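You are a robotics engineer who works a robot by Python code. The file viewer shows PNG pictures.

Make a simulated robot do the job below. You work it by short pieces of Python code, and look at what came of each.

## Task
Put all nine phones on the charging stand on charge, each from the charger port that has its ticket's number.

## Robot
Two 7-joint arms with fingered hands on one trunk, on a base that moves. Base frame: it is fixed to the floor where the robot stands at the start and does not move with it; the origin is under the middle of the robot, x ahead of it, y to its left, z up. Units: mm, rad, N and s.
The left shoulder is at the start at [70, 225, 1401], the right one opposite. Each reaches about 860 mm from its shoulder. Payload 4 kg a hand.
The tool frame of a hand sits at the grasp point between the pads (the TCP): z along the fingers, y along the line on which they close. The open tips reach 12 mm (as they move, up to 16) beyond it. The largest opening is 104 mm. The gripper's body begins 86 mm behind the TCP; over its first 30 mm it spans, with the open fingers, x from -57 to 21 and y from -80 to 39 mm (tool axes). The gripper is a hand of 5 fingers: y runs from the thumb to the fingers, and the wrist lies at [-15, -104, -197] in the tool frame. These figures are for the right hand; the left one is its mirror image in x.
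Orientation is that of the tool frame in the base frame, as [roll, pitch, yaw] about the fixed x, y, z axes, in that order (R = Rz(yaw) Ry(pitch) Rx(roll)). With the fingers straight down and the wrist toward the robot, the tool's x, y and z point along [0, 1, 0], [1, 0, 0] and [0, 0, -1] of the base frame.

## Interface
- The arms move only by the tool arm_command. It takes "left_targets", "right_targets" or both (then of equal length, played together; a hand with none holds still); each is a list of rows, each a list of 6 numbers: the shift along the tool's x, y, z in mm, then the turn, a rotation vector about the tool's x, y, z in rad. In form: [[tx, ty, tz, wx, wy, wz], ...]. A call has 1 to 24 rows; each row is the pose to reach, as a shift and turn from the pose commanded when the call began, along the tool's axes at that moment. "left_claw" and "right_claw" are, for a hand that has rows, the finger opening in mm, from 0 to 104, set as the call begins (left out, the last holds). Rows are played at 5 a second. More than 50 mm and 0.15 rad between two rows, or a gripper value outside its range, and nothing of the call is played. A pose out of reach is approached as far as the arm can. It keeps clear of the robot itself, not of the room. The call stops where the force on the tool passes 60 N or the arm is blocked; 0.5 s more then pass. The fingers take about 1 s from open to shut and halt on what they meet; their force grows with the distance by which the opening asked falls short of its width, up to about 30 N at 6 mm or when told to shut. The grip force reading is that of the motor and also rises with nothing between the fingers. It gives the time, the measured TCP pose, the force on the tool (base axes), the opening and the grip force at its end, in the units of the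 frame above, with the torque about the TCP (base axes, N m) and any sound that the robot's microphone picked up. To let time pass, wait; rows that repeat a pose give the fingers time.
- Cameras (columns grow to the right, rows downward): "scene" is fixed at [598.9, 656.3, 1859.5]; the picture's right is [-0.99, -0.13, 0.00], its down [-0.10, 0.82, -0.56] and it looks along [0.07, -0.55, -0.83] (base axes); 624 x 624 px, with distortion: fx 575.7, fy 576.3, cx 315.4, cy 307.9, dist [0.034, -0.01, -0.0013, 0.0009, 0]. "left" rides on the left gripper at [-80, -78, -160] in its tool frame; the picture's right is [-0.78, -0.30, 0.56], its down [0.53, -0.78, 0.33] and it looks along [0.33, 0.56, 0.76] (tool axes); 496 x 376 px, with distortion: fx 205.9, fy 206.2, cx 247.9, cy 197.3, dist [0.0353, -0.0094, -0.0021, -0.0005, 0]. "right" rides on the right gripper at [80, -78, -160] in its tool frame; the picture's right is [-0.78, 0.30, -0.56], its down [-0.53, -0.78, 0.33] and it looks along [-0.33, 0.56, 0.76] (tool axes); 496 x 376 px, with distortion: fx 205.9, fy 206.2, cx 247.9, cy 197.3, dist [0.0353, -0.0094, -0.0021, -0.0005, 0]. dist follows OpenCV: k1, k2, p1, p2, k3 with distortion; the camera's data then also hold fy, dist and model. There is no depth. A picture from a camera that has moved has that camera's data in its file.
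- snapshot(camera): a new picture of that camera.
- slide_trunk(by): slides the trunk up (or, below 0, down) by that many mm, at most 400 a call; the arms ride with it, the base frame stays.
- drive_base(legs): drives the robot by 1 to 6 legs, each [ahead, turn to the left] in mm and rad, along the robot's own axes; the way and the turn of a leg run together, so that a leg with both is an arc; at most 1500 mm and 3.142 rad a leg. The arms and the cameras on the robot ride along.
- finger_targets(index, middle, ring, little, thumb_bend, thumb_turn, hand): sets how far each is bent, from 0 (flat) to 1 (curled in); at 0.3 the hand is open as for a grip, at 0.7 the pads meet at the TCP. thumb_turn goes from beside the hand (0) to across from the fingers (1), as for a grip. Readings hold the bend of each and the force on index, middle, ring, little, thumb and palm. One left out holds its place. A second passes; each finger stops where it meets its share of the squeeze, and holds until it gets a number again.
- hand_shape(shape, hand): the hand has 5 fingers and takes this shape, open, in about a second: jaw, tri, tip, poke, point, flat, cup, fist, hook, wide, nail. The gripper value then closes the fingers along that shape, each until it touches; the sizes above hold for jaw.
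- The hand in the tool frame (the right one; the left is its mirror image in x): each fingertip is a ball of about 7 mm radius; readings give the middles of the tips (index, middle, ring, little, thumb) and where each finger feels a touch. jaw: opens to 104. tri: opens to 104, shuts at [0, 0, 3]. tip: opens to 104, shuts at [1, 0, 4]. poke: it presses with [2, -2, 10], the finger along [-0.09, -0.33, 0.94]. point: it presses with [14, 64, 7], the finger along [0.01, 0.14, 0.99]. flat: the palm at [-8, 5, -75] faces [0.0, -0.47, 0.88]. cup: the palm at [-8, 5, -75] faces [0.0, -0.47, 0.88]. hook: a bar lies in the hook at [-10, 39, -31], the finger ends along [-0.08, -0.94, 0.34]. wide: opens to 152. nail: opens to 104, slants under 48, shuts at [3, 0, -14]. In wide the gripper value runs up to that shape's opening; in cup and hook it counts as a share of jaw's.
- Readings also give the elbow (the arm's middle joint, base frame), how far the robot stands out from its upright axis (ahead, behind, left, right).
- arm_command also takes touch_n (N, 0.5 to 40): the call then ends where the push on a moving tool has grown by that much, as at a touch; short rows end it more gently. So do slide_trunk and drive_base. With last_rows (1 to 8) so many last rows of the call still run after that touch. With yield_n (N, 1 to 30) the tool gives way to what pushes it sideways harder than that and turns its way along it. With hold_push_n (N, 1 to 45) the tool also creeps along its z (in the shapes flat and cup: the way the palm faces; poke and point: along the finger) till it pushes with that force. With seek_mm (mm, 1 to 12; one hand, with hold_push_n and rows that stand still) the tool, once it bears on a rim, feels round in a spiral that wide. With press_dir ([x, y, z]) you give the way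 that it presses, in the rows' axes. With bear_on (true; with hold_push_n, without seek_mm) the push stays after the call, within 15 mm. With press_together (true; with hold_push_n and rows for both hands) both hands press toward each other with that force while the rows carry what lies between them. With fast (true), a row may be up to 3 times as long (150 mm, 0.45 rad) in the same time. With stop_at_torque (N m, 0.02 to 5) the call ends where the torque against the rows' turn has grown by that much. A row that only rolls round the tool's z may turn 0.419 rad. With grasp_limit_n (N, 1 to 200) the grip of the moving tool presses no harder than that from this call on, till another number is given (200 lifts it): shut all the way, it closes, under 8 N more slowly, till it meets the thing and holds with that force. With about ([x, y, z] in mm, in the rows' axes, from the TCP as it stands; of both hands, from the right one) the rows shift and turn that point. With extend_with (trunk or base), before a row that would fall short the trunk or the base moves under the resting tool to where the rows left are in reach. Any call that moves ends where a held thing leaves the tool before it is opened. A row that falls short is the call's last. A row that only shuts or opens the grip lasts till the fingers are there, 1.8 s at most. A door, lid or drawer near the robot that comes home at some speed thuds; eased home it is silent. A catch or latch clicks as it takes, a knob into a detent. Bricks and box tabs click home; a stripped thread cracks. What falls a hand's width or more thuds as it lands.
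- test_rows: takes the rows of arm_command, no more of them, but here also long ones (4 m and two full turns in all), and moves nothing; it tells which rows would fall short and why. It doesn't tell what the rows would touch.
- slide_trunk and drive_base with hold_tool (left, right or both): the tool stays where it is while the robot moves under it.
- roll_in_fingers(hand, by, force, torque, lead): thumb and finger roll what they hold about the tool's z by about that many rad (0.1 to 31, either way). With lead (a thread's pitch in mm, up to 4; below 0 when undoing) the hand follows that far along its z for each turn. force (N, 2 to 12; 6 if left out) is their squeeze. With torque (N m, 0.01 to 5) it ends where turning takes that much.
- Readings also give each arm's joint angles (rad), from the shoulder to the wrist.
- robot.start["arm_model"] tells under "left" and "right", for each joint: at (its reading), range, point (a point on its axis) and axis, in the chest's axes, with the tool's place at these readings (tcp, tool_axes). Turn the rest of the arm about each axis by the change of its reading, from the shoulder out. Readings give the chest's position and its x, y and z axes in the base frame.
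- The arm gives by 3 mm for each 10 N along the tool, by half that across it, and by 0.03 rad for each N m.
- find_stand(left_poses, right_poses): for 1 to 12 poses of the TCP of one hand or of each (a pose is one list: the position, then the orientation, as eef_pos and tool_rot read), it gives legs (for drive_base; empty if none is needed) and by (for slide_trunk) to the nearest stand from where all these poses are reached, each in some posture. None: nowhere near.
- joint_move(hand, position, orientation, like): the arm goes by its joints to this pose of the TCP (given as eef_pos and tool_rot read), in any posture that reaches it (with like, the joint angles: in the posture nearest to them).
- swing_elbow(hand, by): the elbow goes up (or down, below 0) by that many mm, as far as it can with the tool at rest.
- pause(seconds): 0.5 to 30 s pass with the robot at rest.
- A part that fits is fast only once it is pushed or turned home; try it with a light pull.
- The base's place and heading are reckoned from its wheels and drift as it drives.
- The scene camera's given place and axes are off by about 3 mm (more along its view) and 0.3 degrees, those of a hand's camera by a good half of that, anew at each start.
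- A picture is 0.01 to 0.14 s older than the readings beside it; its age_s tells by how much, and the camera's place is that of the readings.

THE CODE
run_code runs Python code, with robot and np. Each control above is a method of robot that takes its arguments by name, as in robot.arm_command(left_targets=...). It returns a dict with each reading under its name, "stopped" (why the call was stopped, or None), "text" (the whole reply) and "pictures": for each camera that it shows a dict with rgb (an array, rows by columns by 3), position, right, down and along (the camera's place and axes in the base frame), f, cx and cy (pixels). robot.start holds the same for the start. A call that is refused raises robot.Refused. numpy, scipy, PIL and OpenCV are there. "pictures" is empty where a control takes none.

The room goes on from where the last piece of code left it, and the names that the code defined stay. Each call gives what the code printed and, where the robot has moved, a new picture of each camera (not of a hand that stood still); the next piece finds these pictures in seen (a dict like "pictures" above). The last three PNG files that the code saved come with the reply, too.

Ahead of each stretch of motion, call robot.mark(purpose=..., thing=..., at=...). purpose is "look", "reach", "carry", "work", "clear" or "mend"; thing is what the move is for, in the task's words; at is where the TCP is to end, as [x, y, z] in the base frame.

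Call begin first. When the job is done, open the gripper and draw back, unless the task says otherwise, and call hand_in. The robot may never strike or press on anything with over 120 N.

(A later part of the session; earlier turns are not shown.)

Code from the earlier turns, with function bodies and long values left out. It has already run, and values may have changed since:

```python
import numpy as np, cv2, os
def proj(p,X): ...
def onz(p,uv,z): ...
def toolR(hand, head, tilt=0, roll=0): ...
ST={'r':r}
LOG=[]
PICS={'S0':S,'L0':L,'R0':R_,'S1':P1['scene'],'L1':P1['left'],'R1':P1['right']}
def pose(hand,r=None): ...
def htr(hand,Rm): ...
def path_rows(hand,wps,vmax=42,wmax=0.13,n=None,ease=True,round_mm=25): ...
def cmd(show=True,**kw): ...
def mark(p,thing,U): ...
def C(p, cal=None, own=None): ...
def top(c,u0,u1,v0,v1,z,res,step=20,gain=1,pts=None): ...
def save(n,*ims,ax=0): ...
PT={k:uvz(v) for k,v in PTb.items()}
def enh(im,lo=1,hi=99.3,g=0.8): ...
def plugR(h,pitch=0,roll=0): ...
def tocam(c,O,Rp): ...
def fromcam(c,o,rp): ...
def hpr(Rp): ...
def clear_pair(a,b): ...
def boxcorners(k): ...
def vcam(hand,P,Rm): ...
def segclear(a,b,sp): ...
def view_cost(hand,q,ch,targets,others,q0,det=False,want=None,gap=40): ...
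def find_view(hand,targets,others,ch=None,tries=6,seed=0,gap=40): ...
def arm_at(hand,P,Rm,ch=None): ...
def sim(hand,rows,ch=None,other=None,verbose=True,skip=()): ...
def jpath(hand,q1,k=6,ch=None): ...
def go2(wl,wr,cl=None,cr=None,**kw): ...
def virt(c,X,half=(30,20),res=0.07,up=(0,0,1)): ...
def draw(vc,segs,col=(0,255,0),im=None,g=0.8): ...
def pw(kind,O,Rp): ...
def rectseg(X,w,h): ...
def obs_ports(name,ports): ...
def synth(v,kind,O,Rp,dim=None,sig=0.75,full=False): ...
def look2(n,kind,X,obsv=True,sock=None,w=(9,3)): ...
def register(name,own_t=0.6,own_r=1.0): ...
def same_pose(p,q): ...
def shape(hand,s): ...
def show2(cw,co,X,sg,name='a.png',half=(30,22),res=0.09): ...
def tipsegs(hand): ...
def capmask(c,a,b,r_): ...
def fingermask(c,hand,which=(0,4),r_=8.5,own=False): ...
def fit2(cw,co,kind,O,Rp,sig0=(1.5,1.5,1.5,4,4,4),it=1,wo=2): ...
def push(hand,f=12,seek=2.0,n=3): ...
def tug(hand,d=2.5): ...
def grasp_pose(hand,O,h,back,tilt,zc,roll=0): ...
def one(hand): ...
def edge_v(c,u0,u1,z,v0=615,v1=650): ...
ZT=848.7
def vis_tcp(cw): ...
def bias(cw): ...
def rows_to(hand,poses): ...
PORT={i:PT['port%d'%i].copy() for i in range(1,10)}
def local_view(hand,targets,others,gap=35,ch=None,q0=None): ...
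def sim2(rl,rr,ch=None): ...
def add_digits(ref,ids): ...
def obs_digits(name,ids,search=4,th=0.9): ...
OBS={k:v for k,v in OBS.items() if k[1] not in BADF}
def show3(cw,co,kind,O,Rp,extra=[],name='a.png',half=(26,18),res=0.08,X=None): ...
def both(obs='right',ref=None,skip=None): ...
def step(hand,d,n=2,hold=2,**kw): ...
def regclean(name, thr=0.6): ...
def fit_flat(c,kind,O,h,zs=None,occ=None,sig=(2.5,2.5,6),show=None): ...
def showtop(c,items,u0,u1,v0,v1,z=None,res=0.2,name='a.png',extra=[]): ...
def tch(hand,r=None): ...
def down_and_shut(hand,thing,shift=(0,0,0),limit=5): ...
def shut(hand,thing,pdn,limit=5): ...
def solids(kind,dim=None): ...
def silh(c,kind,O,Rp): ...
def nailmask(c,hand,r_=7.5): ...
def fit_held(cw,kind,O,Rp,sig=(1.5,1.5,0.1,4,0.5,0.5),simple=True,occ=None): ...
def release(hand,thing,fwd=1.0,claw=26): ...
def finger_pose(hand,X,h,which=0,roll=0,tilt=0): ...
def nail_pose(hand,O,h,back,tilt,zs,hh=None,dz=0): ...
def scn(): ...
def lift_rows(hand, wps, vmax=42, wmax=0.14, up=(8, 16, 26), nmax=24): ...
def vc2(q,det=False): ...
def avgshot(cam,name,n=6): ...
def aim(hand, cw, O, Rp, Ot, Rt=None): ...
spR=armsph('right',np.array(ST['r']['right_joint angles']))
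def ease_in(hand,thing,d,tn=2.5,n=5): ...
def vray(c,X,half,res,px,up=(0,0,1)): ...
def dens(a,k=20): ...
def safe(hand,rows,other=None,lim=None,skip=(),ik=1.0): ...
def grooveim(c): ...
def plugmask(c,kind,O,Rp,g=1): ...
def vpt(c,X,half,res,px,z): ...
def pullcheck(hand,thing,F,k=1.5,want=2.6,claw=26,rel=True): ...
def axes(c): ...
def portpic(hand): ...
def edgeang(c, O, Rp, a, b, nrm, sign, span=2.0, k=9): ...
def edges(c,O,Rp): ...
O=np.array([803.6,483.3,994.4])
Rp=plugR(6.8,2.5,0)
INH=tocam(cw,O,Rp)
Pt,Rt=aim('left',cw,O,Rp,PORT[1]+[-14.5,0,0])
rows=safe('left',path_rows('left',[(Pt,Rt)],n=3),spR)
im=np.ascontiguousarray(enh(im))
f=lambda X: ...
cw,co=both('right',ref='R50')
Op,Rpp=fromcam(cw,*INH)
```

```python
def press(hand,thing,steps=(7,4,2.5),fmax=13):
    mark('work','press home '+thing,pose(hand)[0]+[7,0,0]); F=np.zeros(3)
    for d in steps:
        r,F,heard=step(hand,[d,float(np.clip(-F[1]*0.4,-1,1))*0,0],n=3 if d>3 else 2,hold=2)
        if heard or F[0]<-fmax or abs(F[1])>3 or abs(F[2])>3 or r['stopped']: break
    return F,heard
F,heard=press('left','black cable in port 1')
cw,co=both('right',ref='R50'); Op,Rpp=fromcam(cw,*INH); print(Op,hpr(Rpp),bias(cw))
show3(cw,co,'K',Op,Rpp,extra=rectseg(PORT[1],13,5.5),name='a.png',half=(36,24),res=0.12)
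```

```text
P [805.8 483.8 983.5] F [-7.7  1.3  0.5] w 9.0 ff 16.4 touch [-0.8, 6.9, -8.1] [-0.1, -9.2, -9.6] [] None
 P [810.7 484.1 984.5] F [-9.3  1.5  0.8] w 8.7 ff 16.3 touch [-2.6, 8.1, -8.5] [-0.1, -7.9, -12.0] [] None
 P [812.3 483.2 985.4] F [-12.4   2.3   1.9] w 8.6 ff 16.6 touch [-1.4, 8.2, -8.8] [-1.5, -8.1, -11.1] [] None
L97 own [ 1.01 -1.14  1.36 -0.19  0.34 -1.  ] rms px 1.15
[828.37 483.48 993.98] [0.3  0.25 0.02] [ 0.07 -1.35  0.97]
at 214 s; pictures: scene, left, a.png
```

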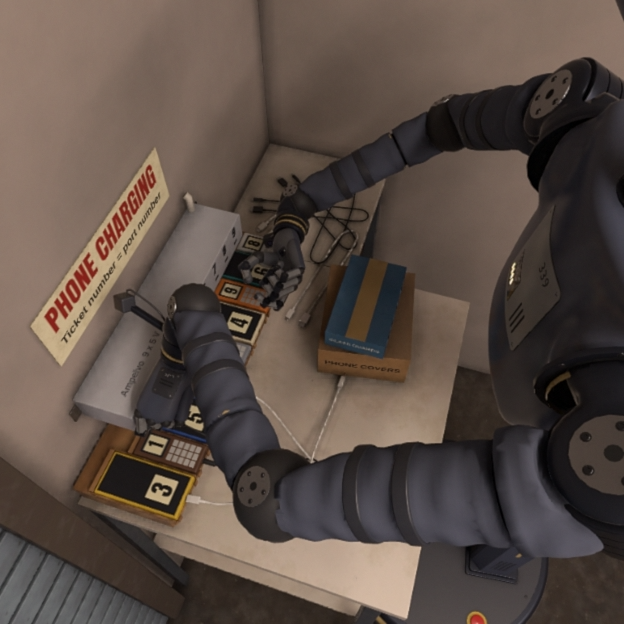

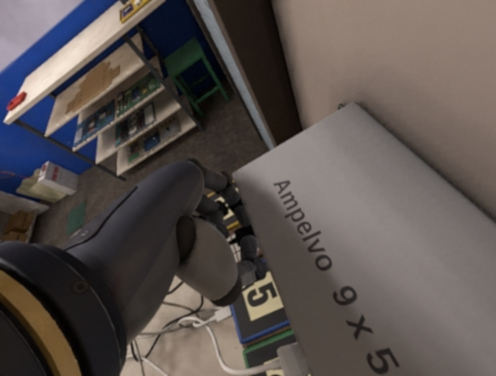

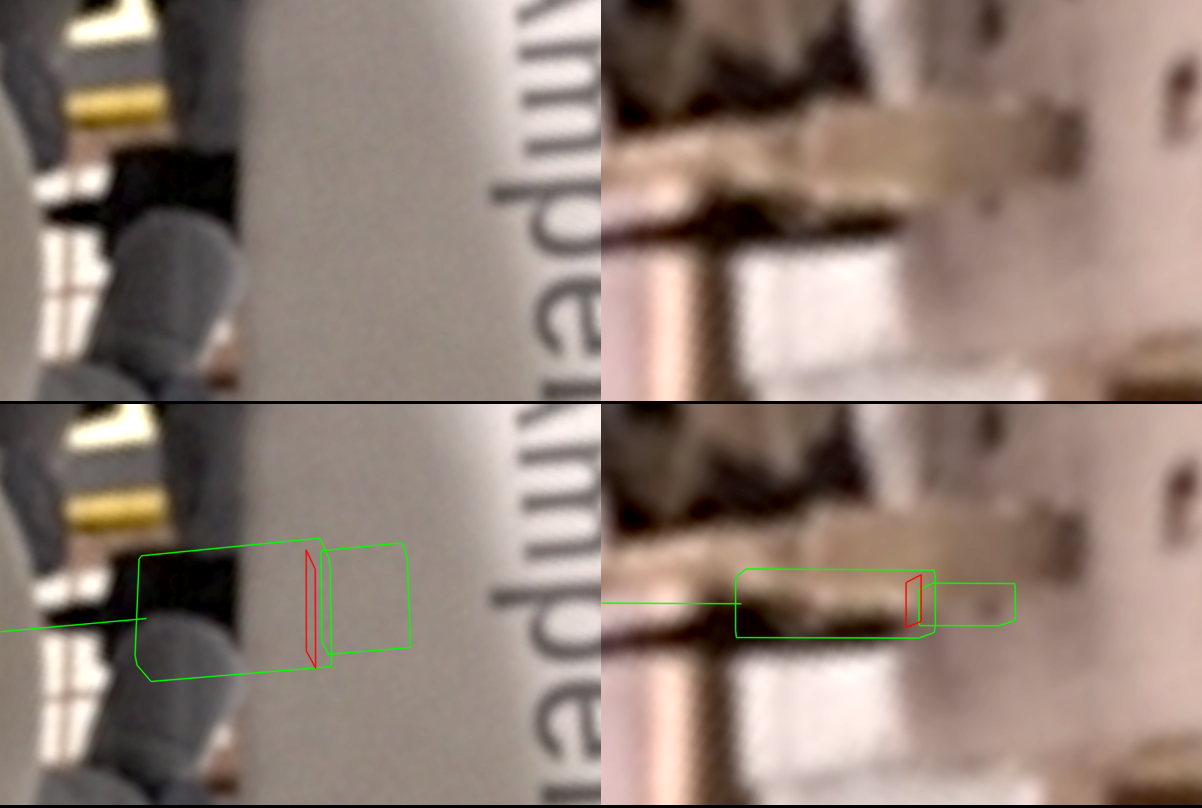

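```python
print(ST['r']['left_finger forces'],ST['r']['left_wrist_torque'])
r,F,heard=step('left',[2.2,-0.8,0.0],n=2,hold=2); print(ST['r']['left_finger forces'],ST['r']['left_wrist_torque'])
cw,co=both('right',ref='R50'); Op,Rpp=fromcam(cw,*INH); print(Op,hpr(Rpp),bias(cw))
show3(cw,co,'K',PORT[1],plugR(0),extra=rectseg(PORT[1],13,5.5),name='a.png',half=(36,24),res=0.12)
```

```text
[16.6, 0.0, 0.1, 0.1, 17.4, 0.0] [-0.08, -0.12, 0.02]
 P [814.  481.7 987.1] F [-11.7   1.7   4.4] w 8.7 ff 18.0 touch [-0.2, 8.0, -9.6] [-2.3, -8.3, -9.2] [] None
[18.0, 0.0, 0.1, 0.0, 19.1, 0.1] [-0.08, -0.1, -0.01]
L98 own [ 1.39 -1.15  0.47  0.67  0.51 -0.29] rms px 0.05
[831.73 481.82 996.3 ] [ 0.11  0.46 -0.07] [-1.62 -1.23  0.41]
at 216 s; pictures: scene, left, a.png
```

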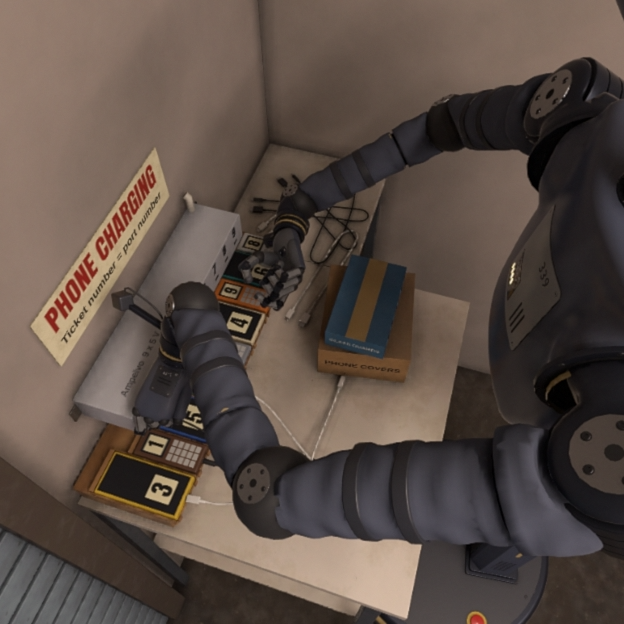

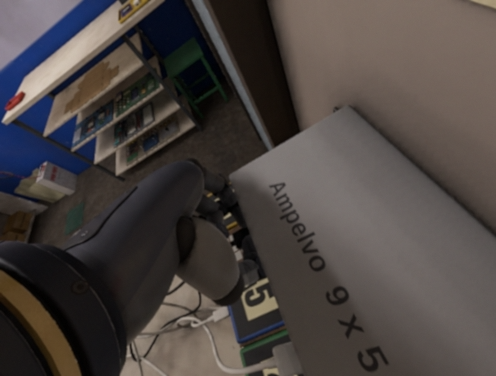

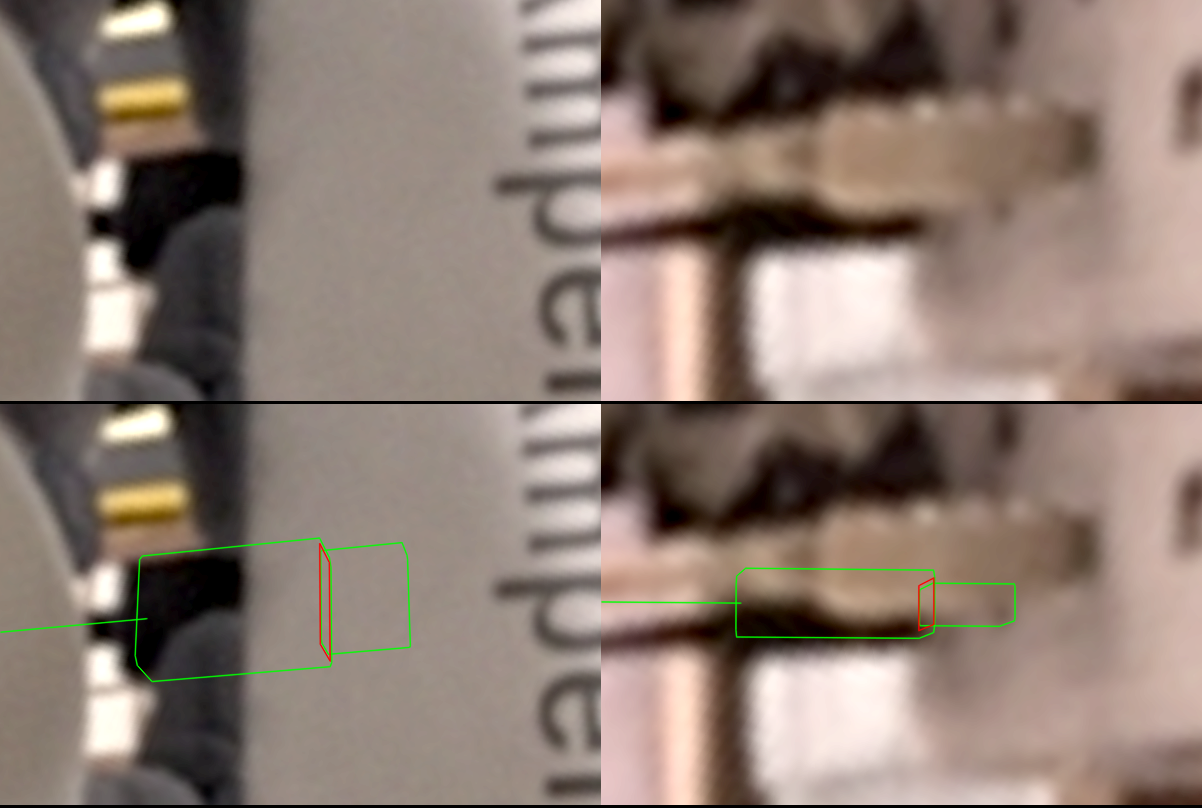

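```python
print([l for r_ in LOG[-6:] for l in r_['text'].split('\n') if 'heard' in l or 'sound' in l])
p=avgshot('left','Lavg8',4); p['own']=PICS['L95']['own']; cl=C(p)
im=top(cl,775,845,370,510,998,0.12,step=10); save('a.png',np.clip((im/255.)**0.6*330-20,0,255).astype(np.uint8))
p=avgshot('right','Ravg2',6); p['own']=PICS['R50']['own']; ca=C(p)
vr=virt(ca,PORT[1]+[-10,0,5],(48,30),0.08); save('b.png',draw(vr,[]))
```

```text
[]
at 216 s; pictures: a.png, b.png
```

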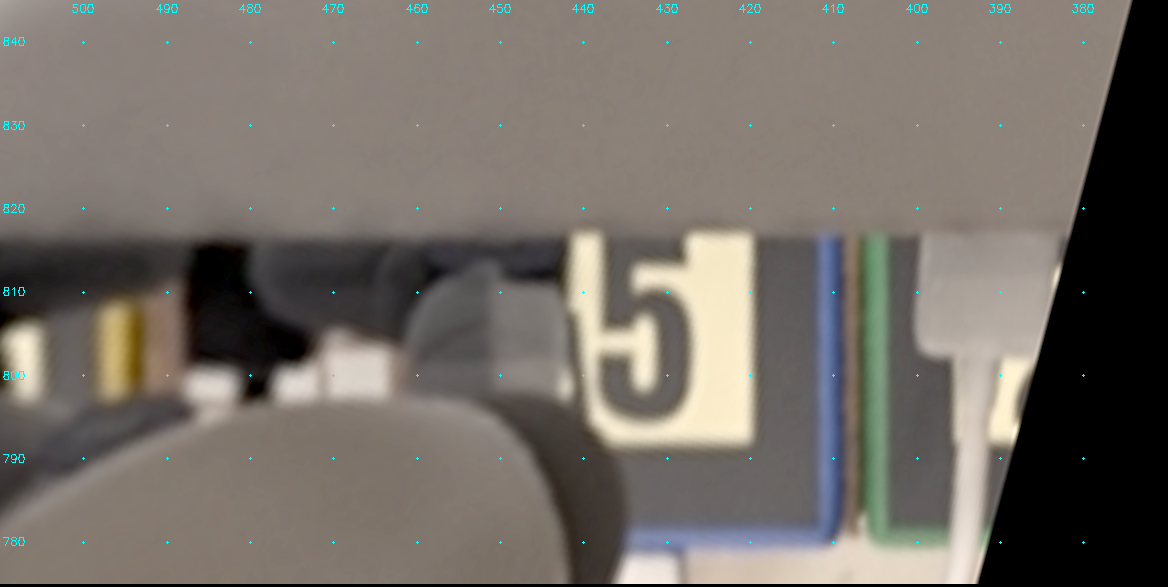

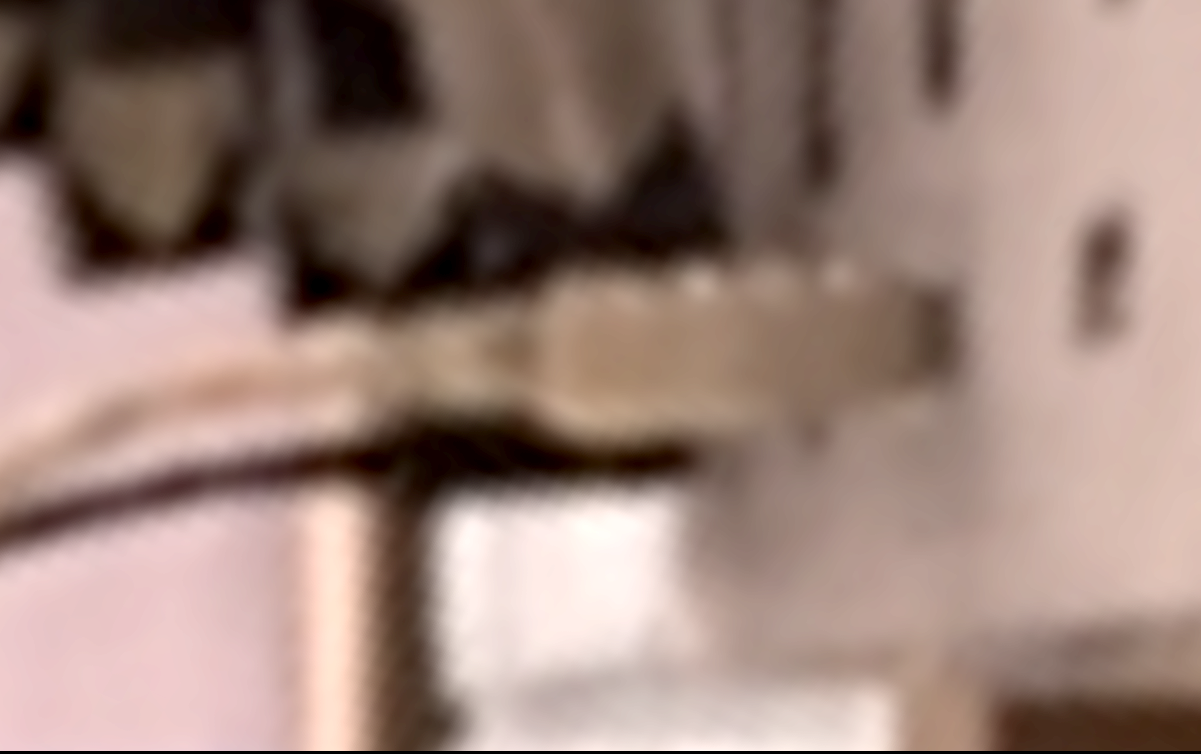

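```python
r,F,heard=step('left',[0.8,0.6,1.6],n=2,hold=2,grasp_limit_n=28); print(ST['r']['left_finger forces'],ST['r']['left_wrist_torque'])
if not heard and F[0]>-14:
    r,F,heard=step('left',[1.5,0,float(np.clip(F[2]*0.3,-1,1))],n=2,hold=2); print(ST['r']['left_finger forces'],ST['r']['left_wrist_torque'])
p=avgshot('left','Lavg8',4); p['own']=PICS['L95']['own']; cl=C(p)
im=top(cl,775,845,370,510,998,0.12,step=10); save('a.png',np.clip((im/255.)**0.6*330-20,0,255).astype(np.uint8))
```

```text
P [816.8 483.1 987.3] F [-10.4   0.3   2.1] w 8.6 ff 23.8 touch [-0.2, 8.2, -8.2] [-2.9, -7.9, -10.0] [] None
[23.8, 0.0, 0.0, 0.0, 25.4, 0.1] [-0.02, -0.14, 0.0]
 P [817.2 482.5 987.3] F [-9.1  0.5  1.7] w 8.1 ff 23.7 touch [-0.4, 7.2, -8.1] [-2.7, -9.4, -8.9] ['heard: snap'] None
[23.7, 0.0, 0.0, 0.0, 25.8, 0.0] [-0.04, -0.09, -0.01]
at 218 s; pictures: scene, a.png
```

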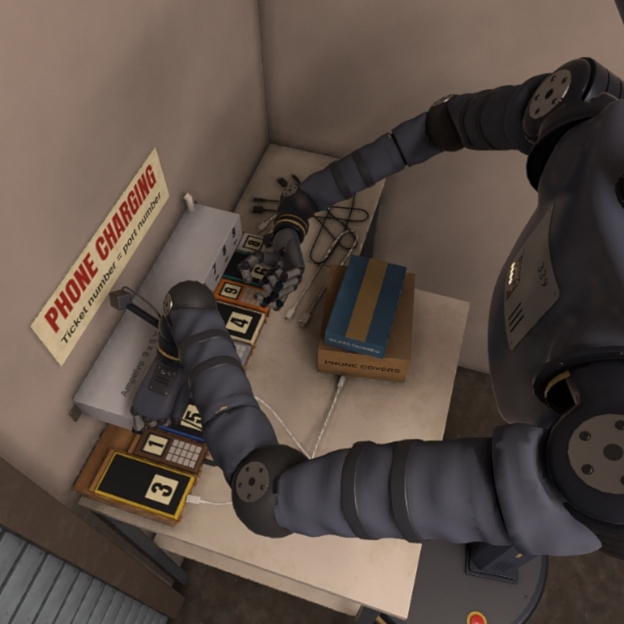

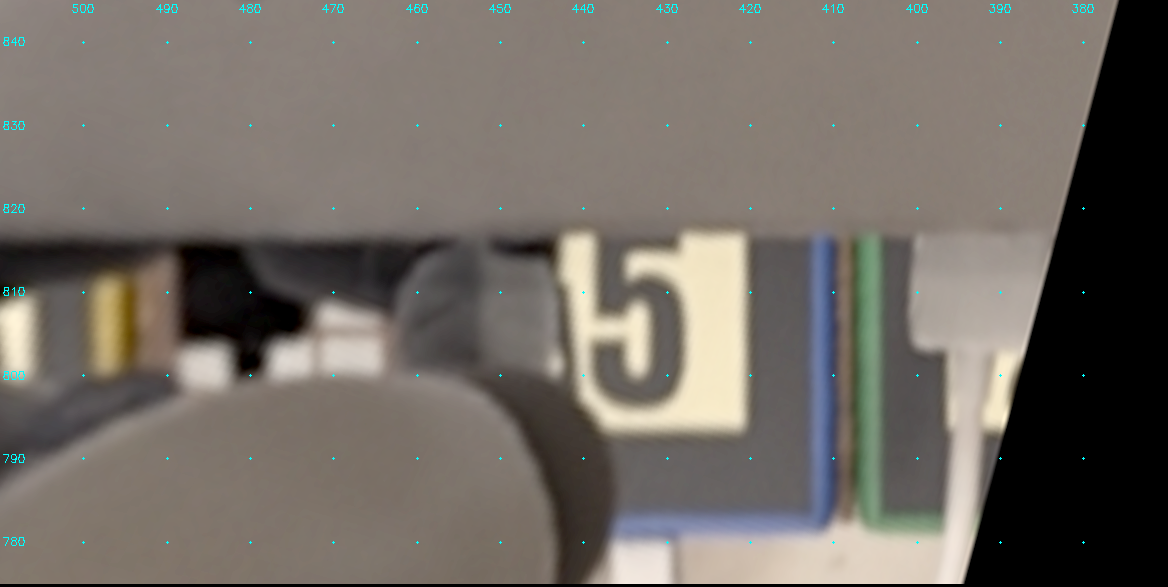

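```python
ok=pullcheck('left','black cable in port 1',F,k=1.45,claw=24); print(ok)
def rearu(name,v,z=998.2):
    c=C(PICS[name]); e=onz(c,proj(c,np.array([826.8,v,1035.]))[0],z); print(name,'cam',c['position'].round(0),'pred edge',e.round(1))
    return enh(top(c,785,845,v-22,v+22,z,0.15,step=10))
ims=[rearu(n,391) for n in ('L94','L95','Lavg8')]+[rearu('Lavg8',482)]
save('a.png',*ims,ax=1)
ims=[]
for n in ('R30','R48','R50','Ravg2'):
    c=C(PICS[n]); ims.append(draw(virt(c,PORT[3]+[-10,0,0],(30,15),0.1),[]))
save('b.png',np.concatenate(ims[:2],1),np.concatenate(ims[2:],1))
```

```text
P [816.6 483.8 988.1] F [3.5 0.5 2.4] w 7.3 ff 22.6 touch [-1.5, 5.9, -7.9] [-3.8, -10.2, -7.2] [] None
 released [814.4 482.5 987.1] 11.2 None
True
L94 cam [ 836.  414. 1158.] pred edge [824.  384.3 998.2]
L95 cam [ 843.  410. 1158.] pred edge [822.  385.2 998.2]
Lavg8 cam [ 864.  409. 1161.] pred edge [816.  385.8 998.2]
Lavg8 cam [ 864.  409. 1161.] pred edge [816.  503.5 998.2]
at 220 s; pictures: scene, left, a.png, b.png
```

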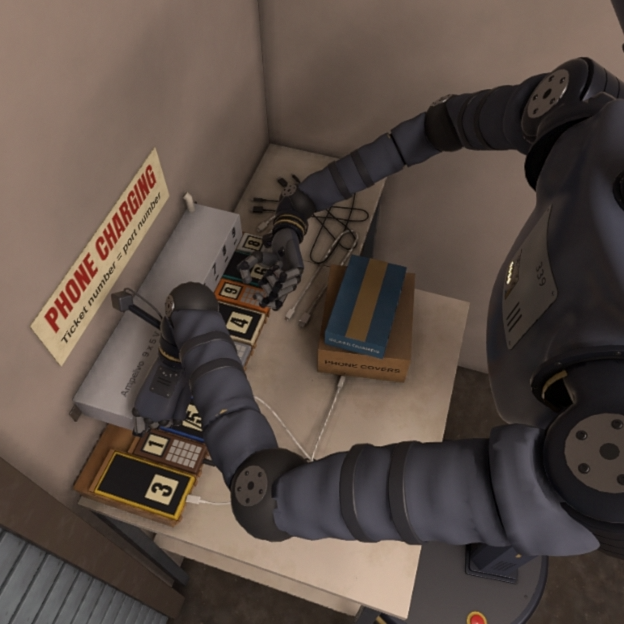

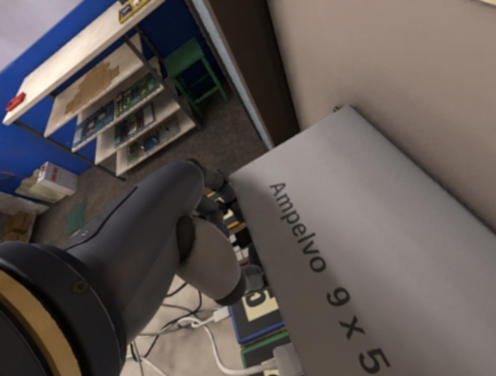

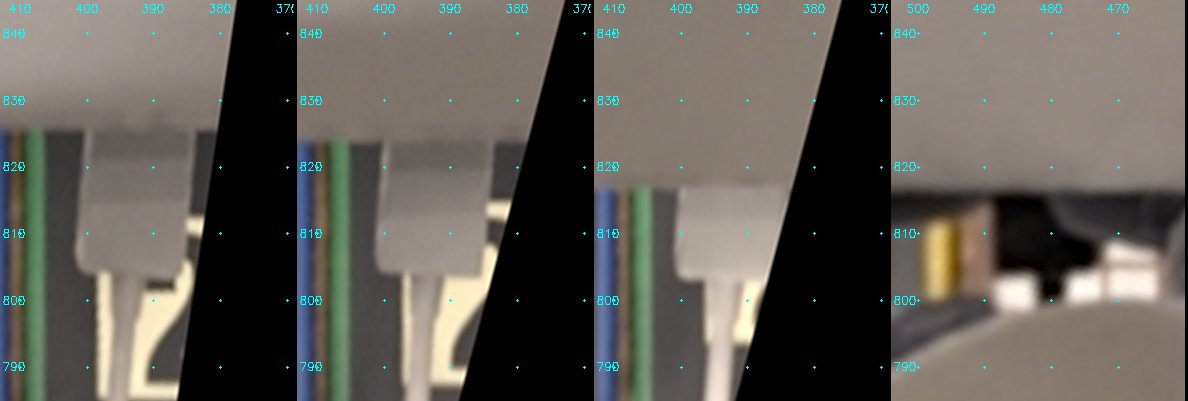

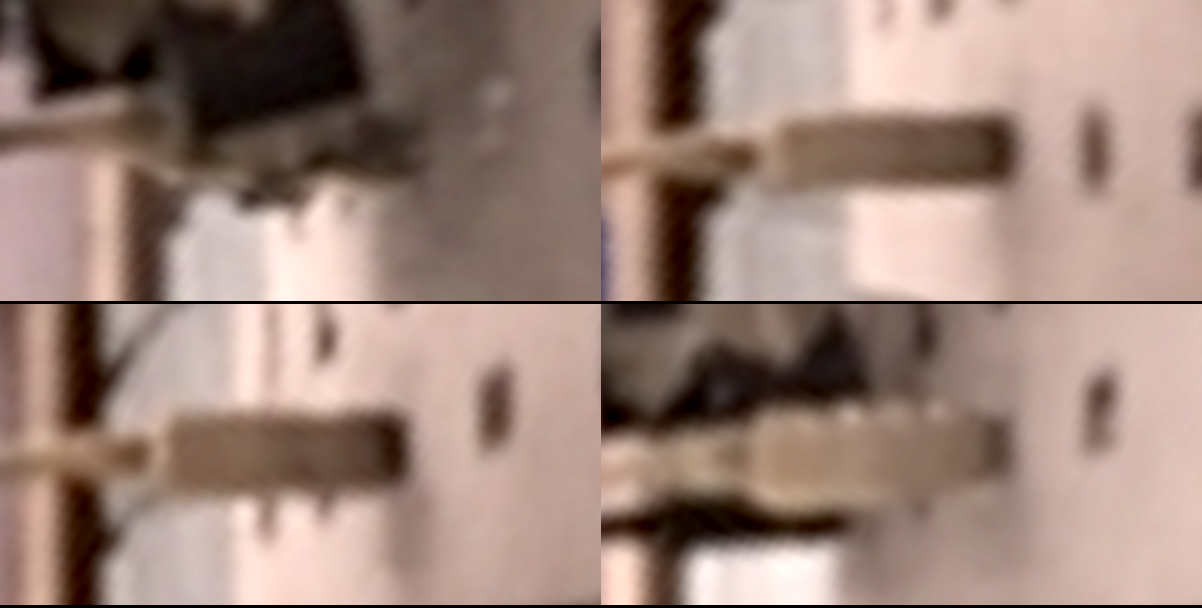

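```python
p=avgshot('right','Ravg3',6); p['own']=PICS['R50']['own']
names=[n for n in ('R50','R76','R94','R95','R97','Ravg3') if n in PICS]; print(names)
ims=[]
for n in names:
    c=C(PICS[n],own=PICS['R50']['own']); v=virt(c,PORT[3]+[-10,0,0],(30,12),0.1); ims.append(draw(v,silh(c,'A',PORT[3],plugR(0))[:0]))
    cv2.line(ims[-1],(168,0),(168,40),(255,0,0),1); cv2.line(ims[-1],(405,0),(405,40),(255,0,0),1)
save('b.png',np.concatenate(ims[:2],1),np.concatenate(ims[2:4],1),np.concatenate(ims[4:6],1))
ca=C(PICS['Ravg3']); v=virt(ca,np.array([700,450,920.]),(170,100),0.29); save('a.png',draw(v,[]))
cw=one('left'); save('c.png',enh(cv2.resize(cw['rgb'][200:376,100:340],None,fx=4.5,fy=4.5,interpolation=cv2.INTER_CUBIC)))
```

```text
['R50', 'R76', 'R94', 'R95', 'R97', 'Ravg3']
L99 own [ 0.31 -0.42  0.23  0.34  0.19 -0.11] rms px 0.02
at 220 s; pictures: b.png, a.png, c.png
```

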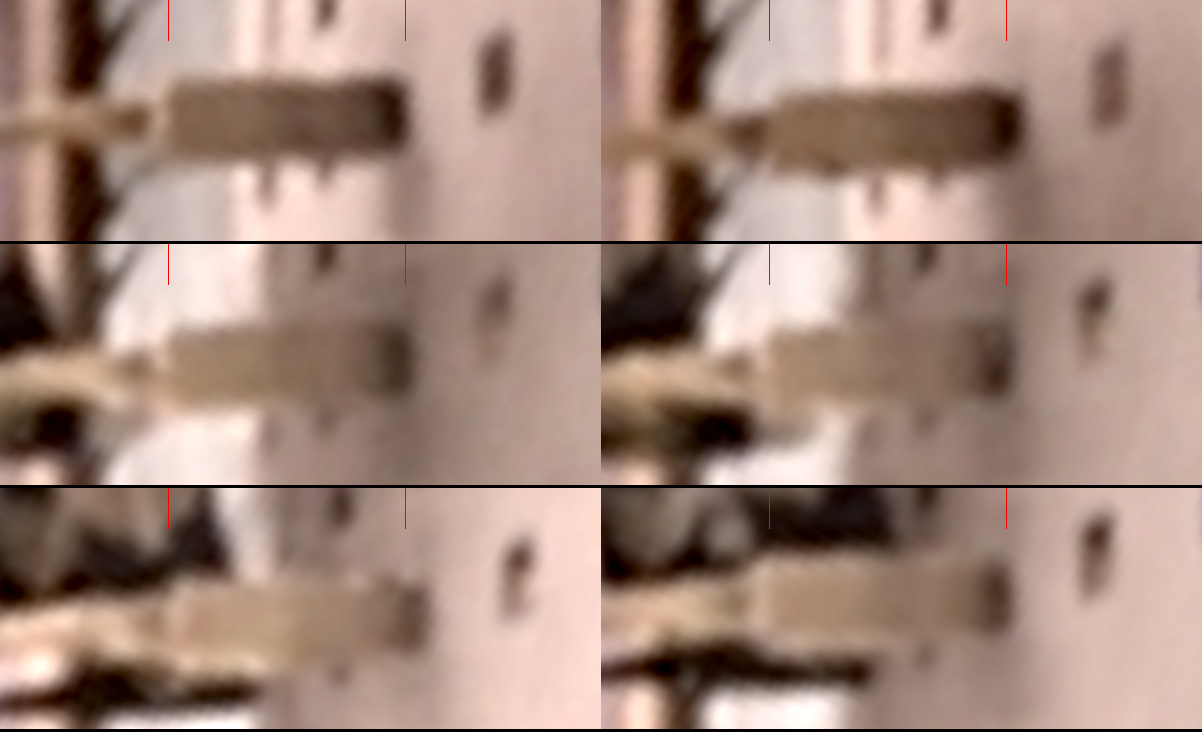

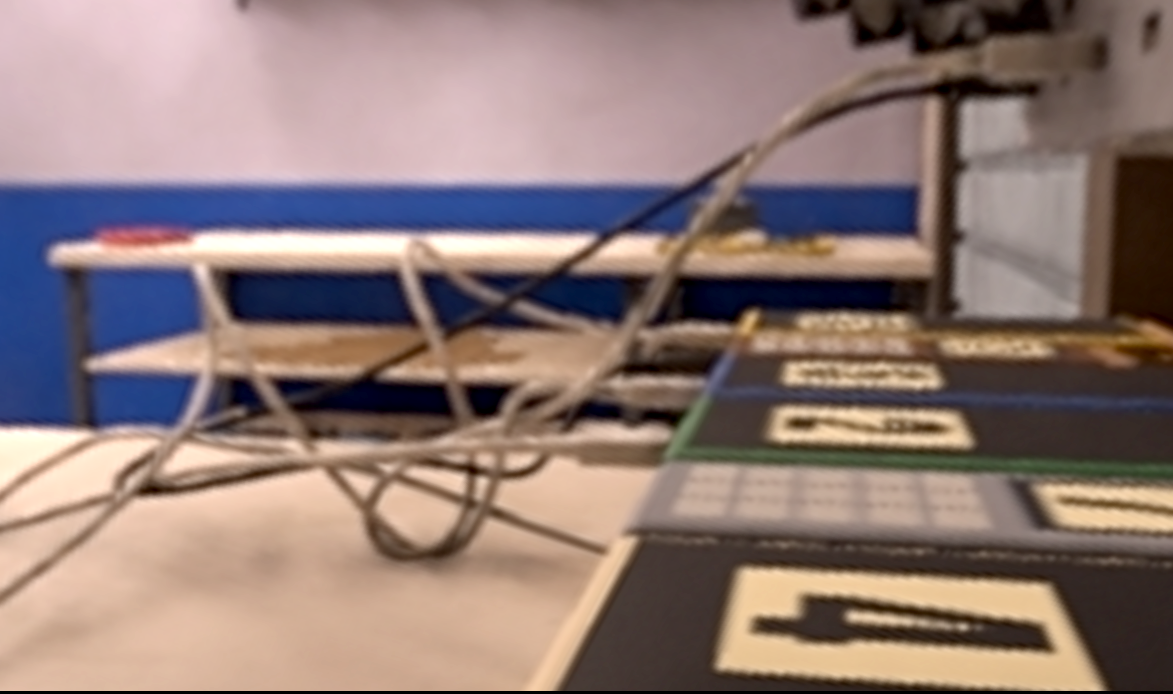

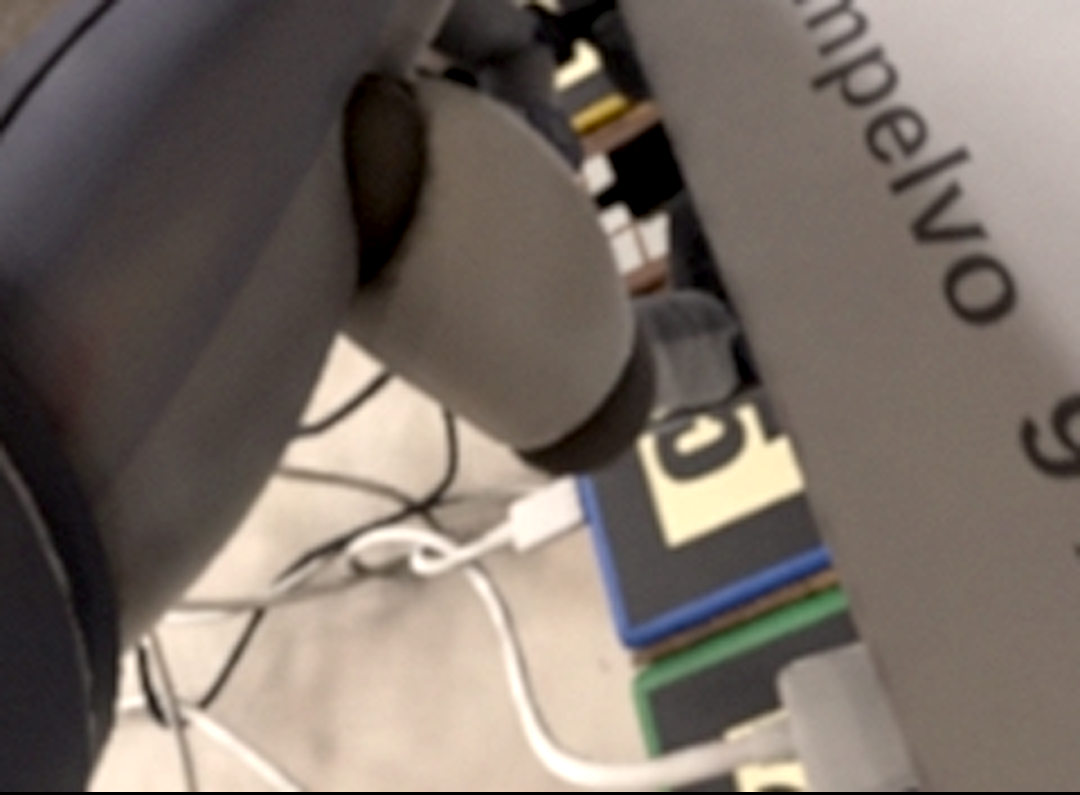

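```python
ims=[]
for n in ('L52','L54','L57'):
    c=C(PICS[n]); im=np.ascontiguousarray(enh(top(c,790,835,372,410,998.2,0.1,step=10))); print(n,c['position'].round(0))
    f=lambda X:(lambda q:(int((410-q[1])/0.1*16),int((835-q[0])/0.1*16)))(onz(c,proj(c,X)[0],998.2))
    for a,b_ in silh(c,'A',PORT[3],plugR(0))+rectseg(PORT[3],13,5.5): cv2.line(im,f(a),f(b_),(0,255,0),1,cv2.LINE_AA,4)
    ims.append(im)
save('a.png',*ims,ax=1)
```

```text
L52 [ 789.  381. 1062.]
L54 [ 795.  382. 1061.]
L57 [ 794.  380. 1062.]
at 220 s; pictures: a.png
```

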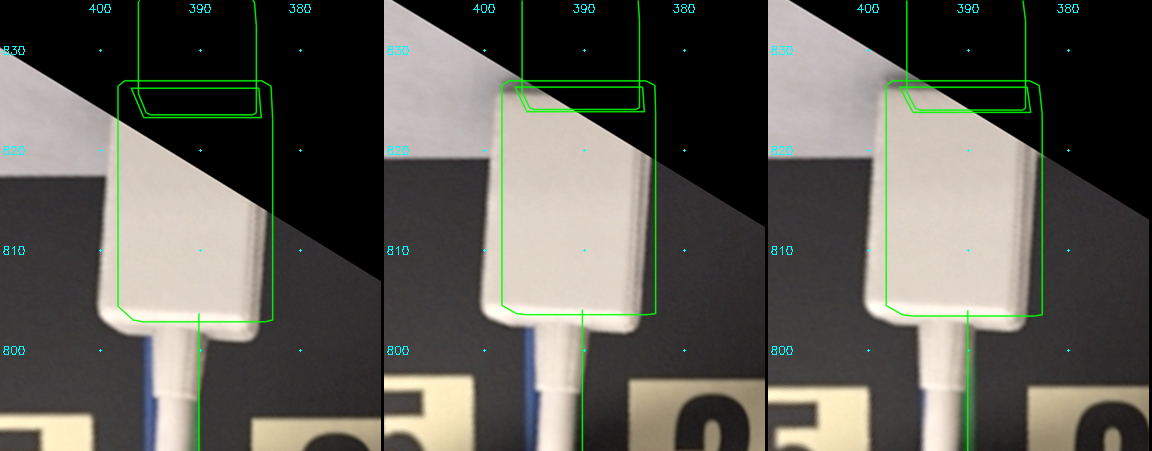

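```python
P,Rm=pose('left'); Ph=np.array([690,470,1000.]); Rh=toolR('left',-12,6)
rows=path_rows('left',[(P+[-0.5,0,0.5],Rm)],n=1)+path_rows('left',[(P+[-8,0,14],Rm),(P+[-40,0,28],Rm),(Ph,Rh)])
rows=safe('left',rows,spR,lim=dict(charger=-6))
mark('clear','black cable in port 1',Ph); cmd(left_targets=rows,left_claw=26.)
cw=one('left'); cs=scn()
save('a.png',cv2.resize(cw['rgb'],None,fx=2.2,fy=2.2,interpolation=cv2.INTER_CUBIC))
save('c.png',enh(top(cs,460,840,230,640,ZT+5,0.4)))
p=avgshot('right','Ravg3',4); p['own']=PICS['R50']['own']; ca=C(p); v=virt(ca,np.array([680,450,915.]),(170,100),0.29); save('b.png',draw(v,[]))
```

```text
left 6 rows; q [ 1.01  0.3  -1.56  1.7   0.61 -2.01  2.61] {'charger': (1.7, 0), 'wall': (43.0, 0), 'ikerr': (-0.0, 5)}
t 221.3 stopped None
  left P [ 690.8  470.4 1000.1] h/t/r [-11.8   6.2   0.3] F [0.2 0.4 1. ] w 25.4 g 0.1 tips [-3.3, 20.0, -12.6] [-2.8, -20.9, -15.4] ff [0.1, 0.1, 0.1, 0.0, 0.0, 0.0] elb [ 532.  667. 1227.] q [ 1.    0.3  -1.55  1.7   0.6  -2.02  2.6 ]
  >> left joints allow a turn about the tool's z of: [2.618, -0.349]
L100 own [ 0.63 -0.78  0.71 -0.44  0.64 -0.47] rms px 0.24
at 221 s; pictures: scene, left, a.png, c.png, b.png
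```

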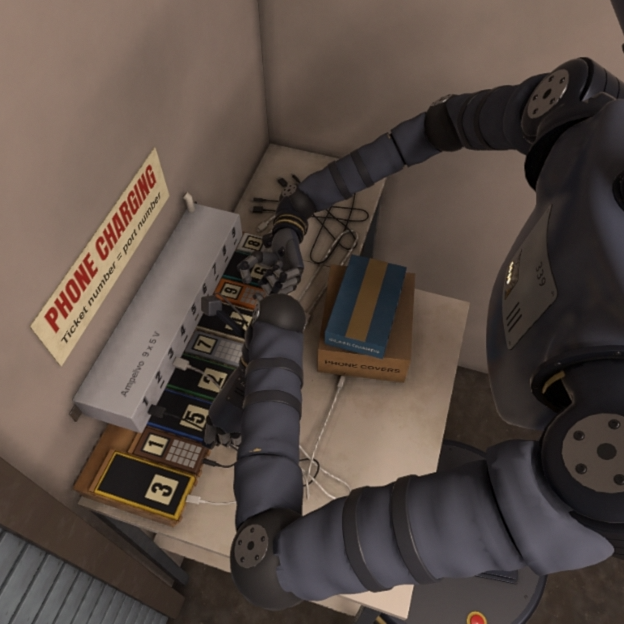

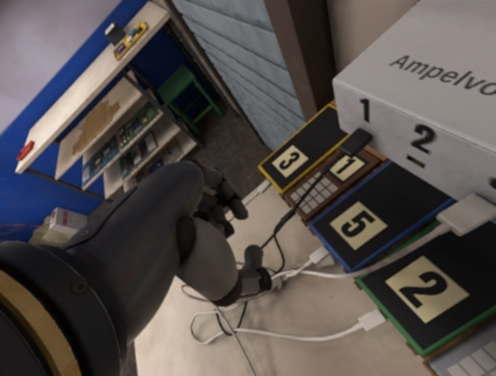

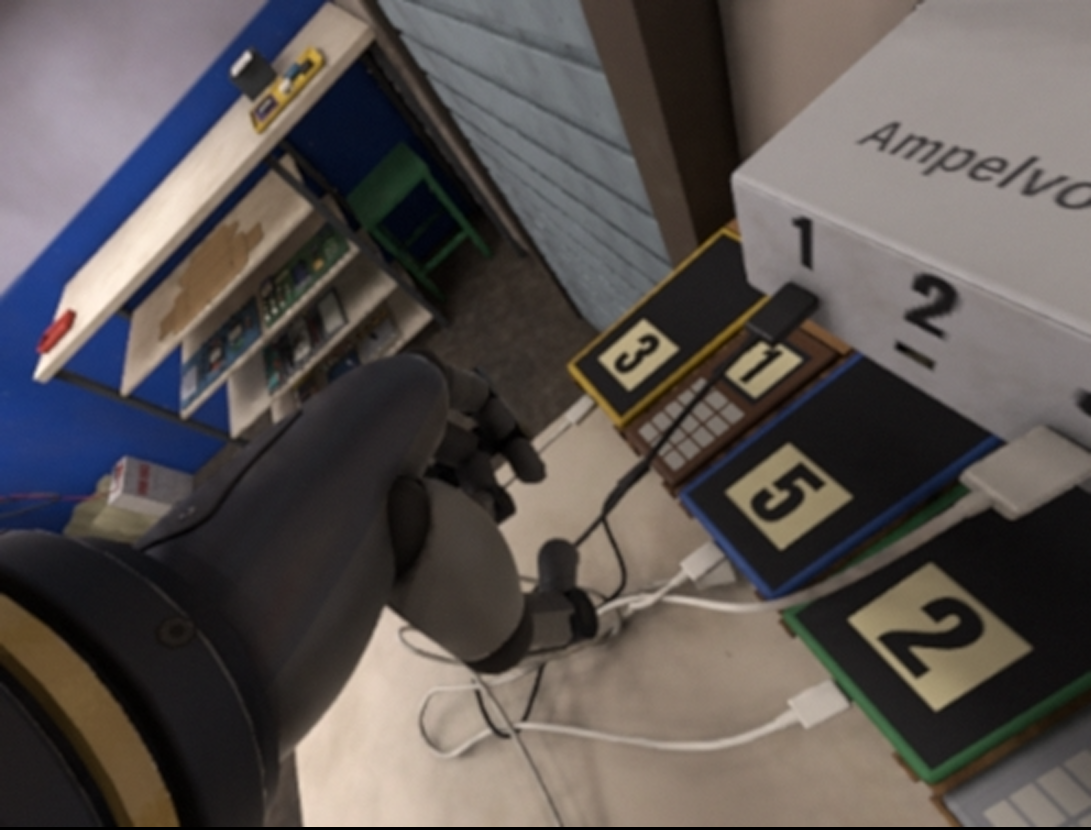

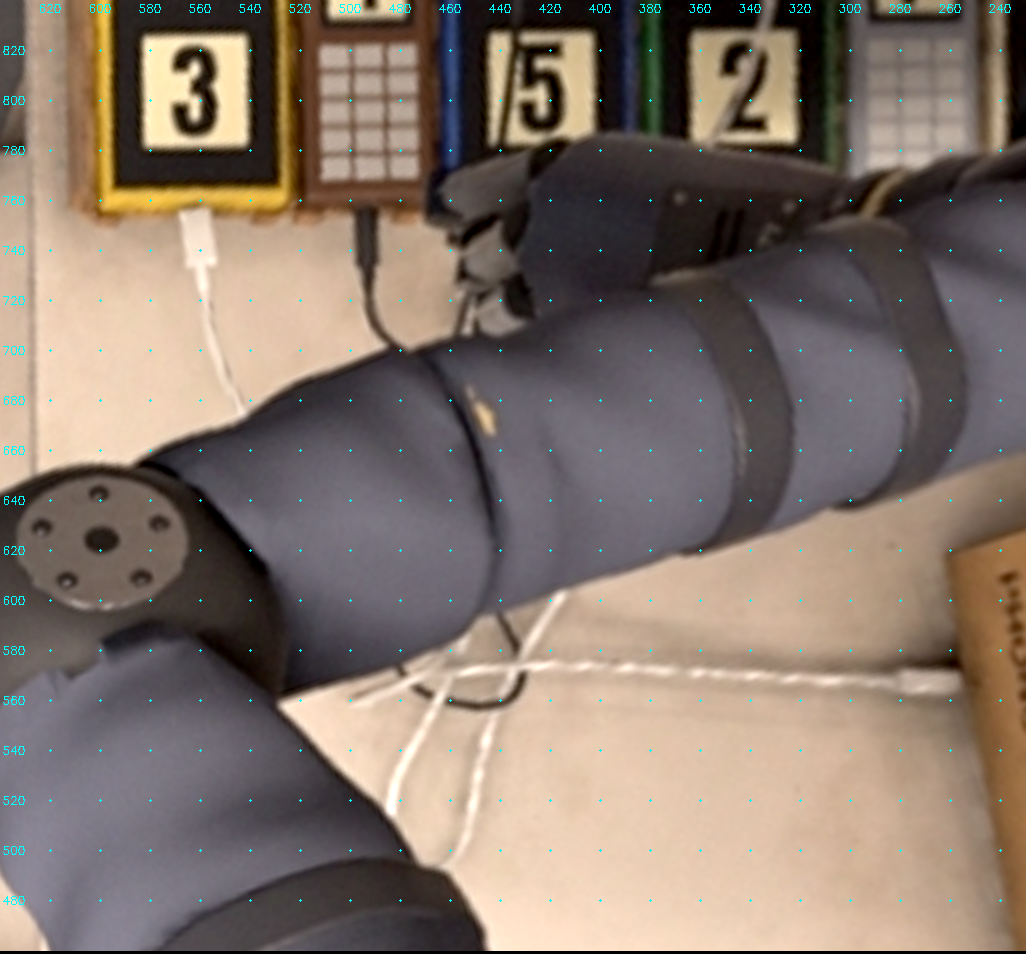

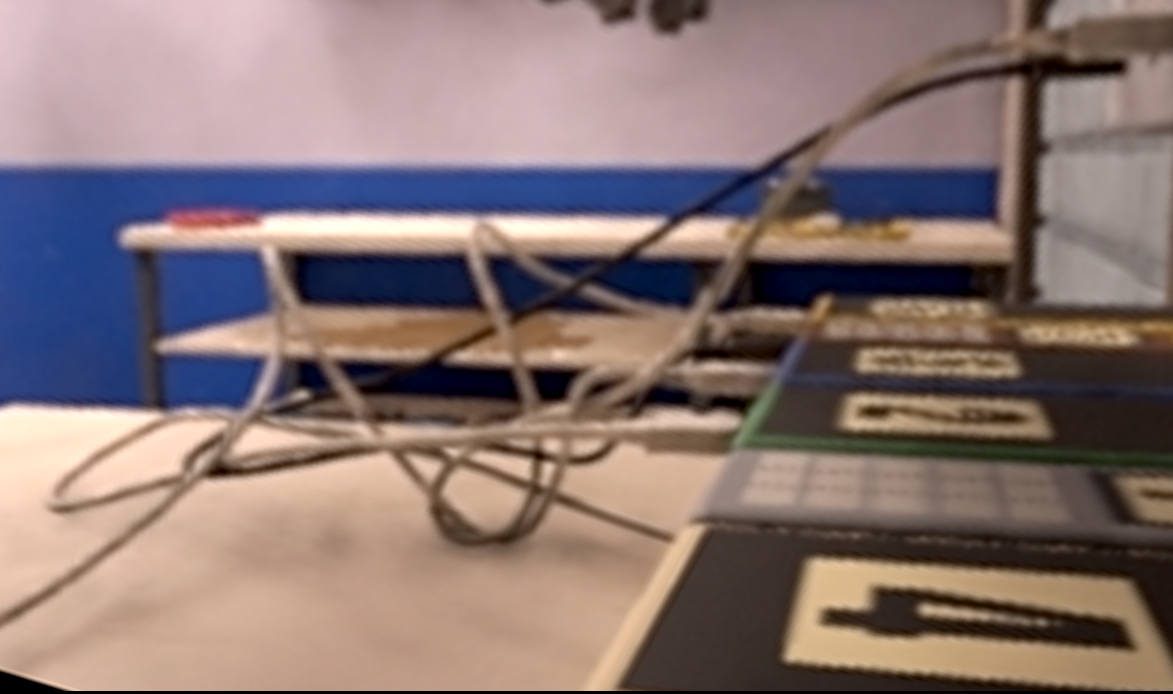

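```python
p=avgshot('left','Lavg9',6); p['own']=PICS[cw['name']]['own']; cl=C(p)
save('a.png',enh(cv2.resize(cl['rgb'][245:376,170:350],None,fx=6.6,fy=6.6,interpolation=cv2.INTER_CUBIC)))
p=avgshot('scene','Savg',6); p['pre']=False; cs=C(p)
save('b.png',enh(top(cs,480,620,400,520,ZT+22,0.15,step=10)))
v=virt(ca,np.array([600,455,880.]),(130,55),0.22); save('c.png',draw(v,[(np.array([u,455,ZT]),np.array([u,455,ZT+4.])) for u in range(480,741,20)],(255,0,0)))
```

```text
at 221 s; pictures: a.png, b.png, c.png
```

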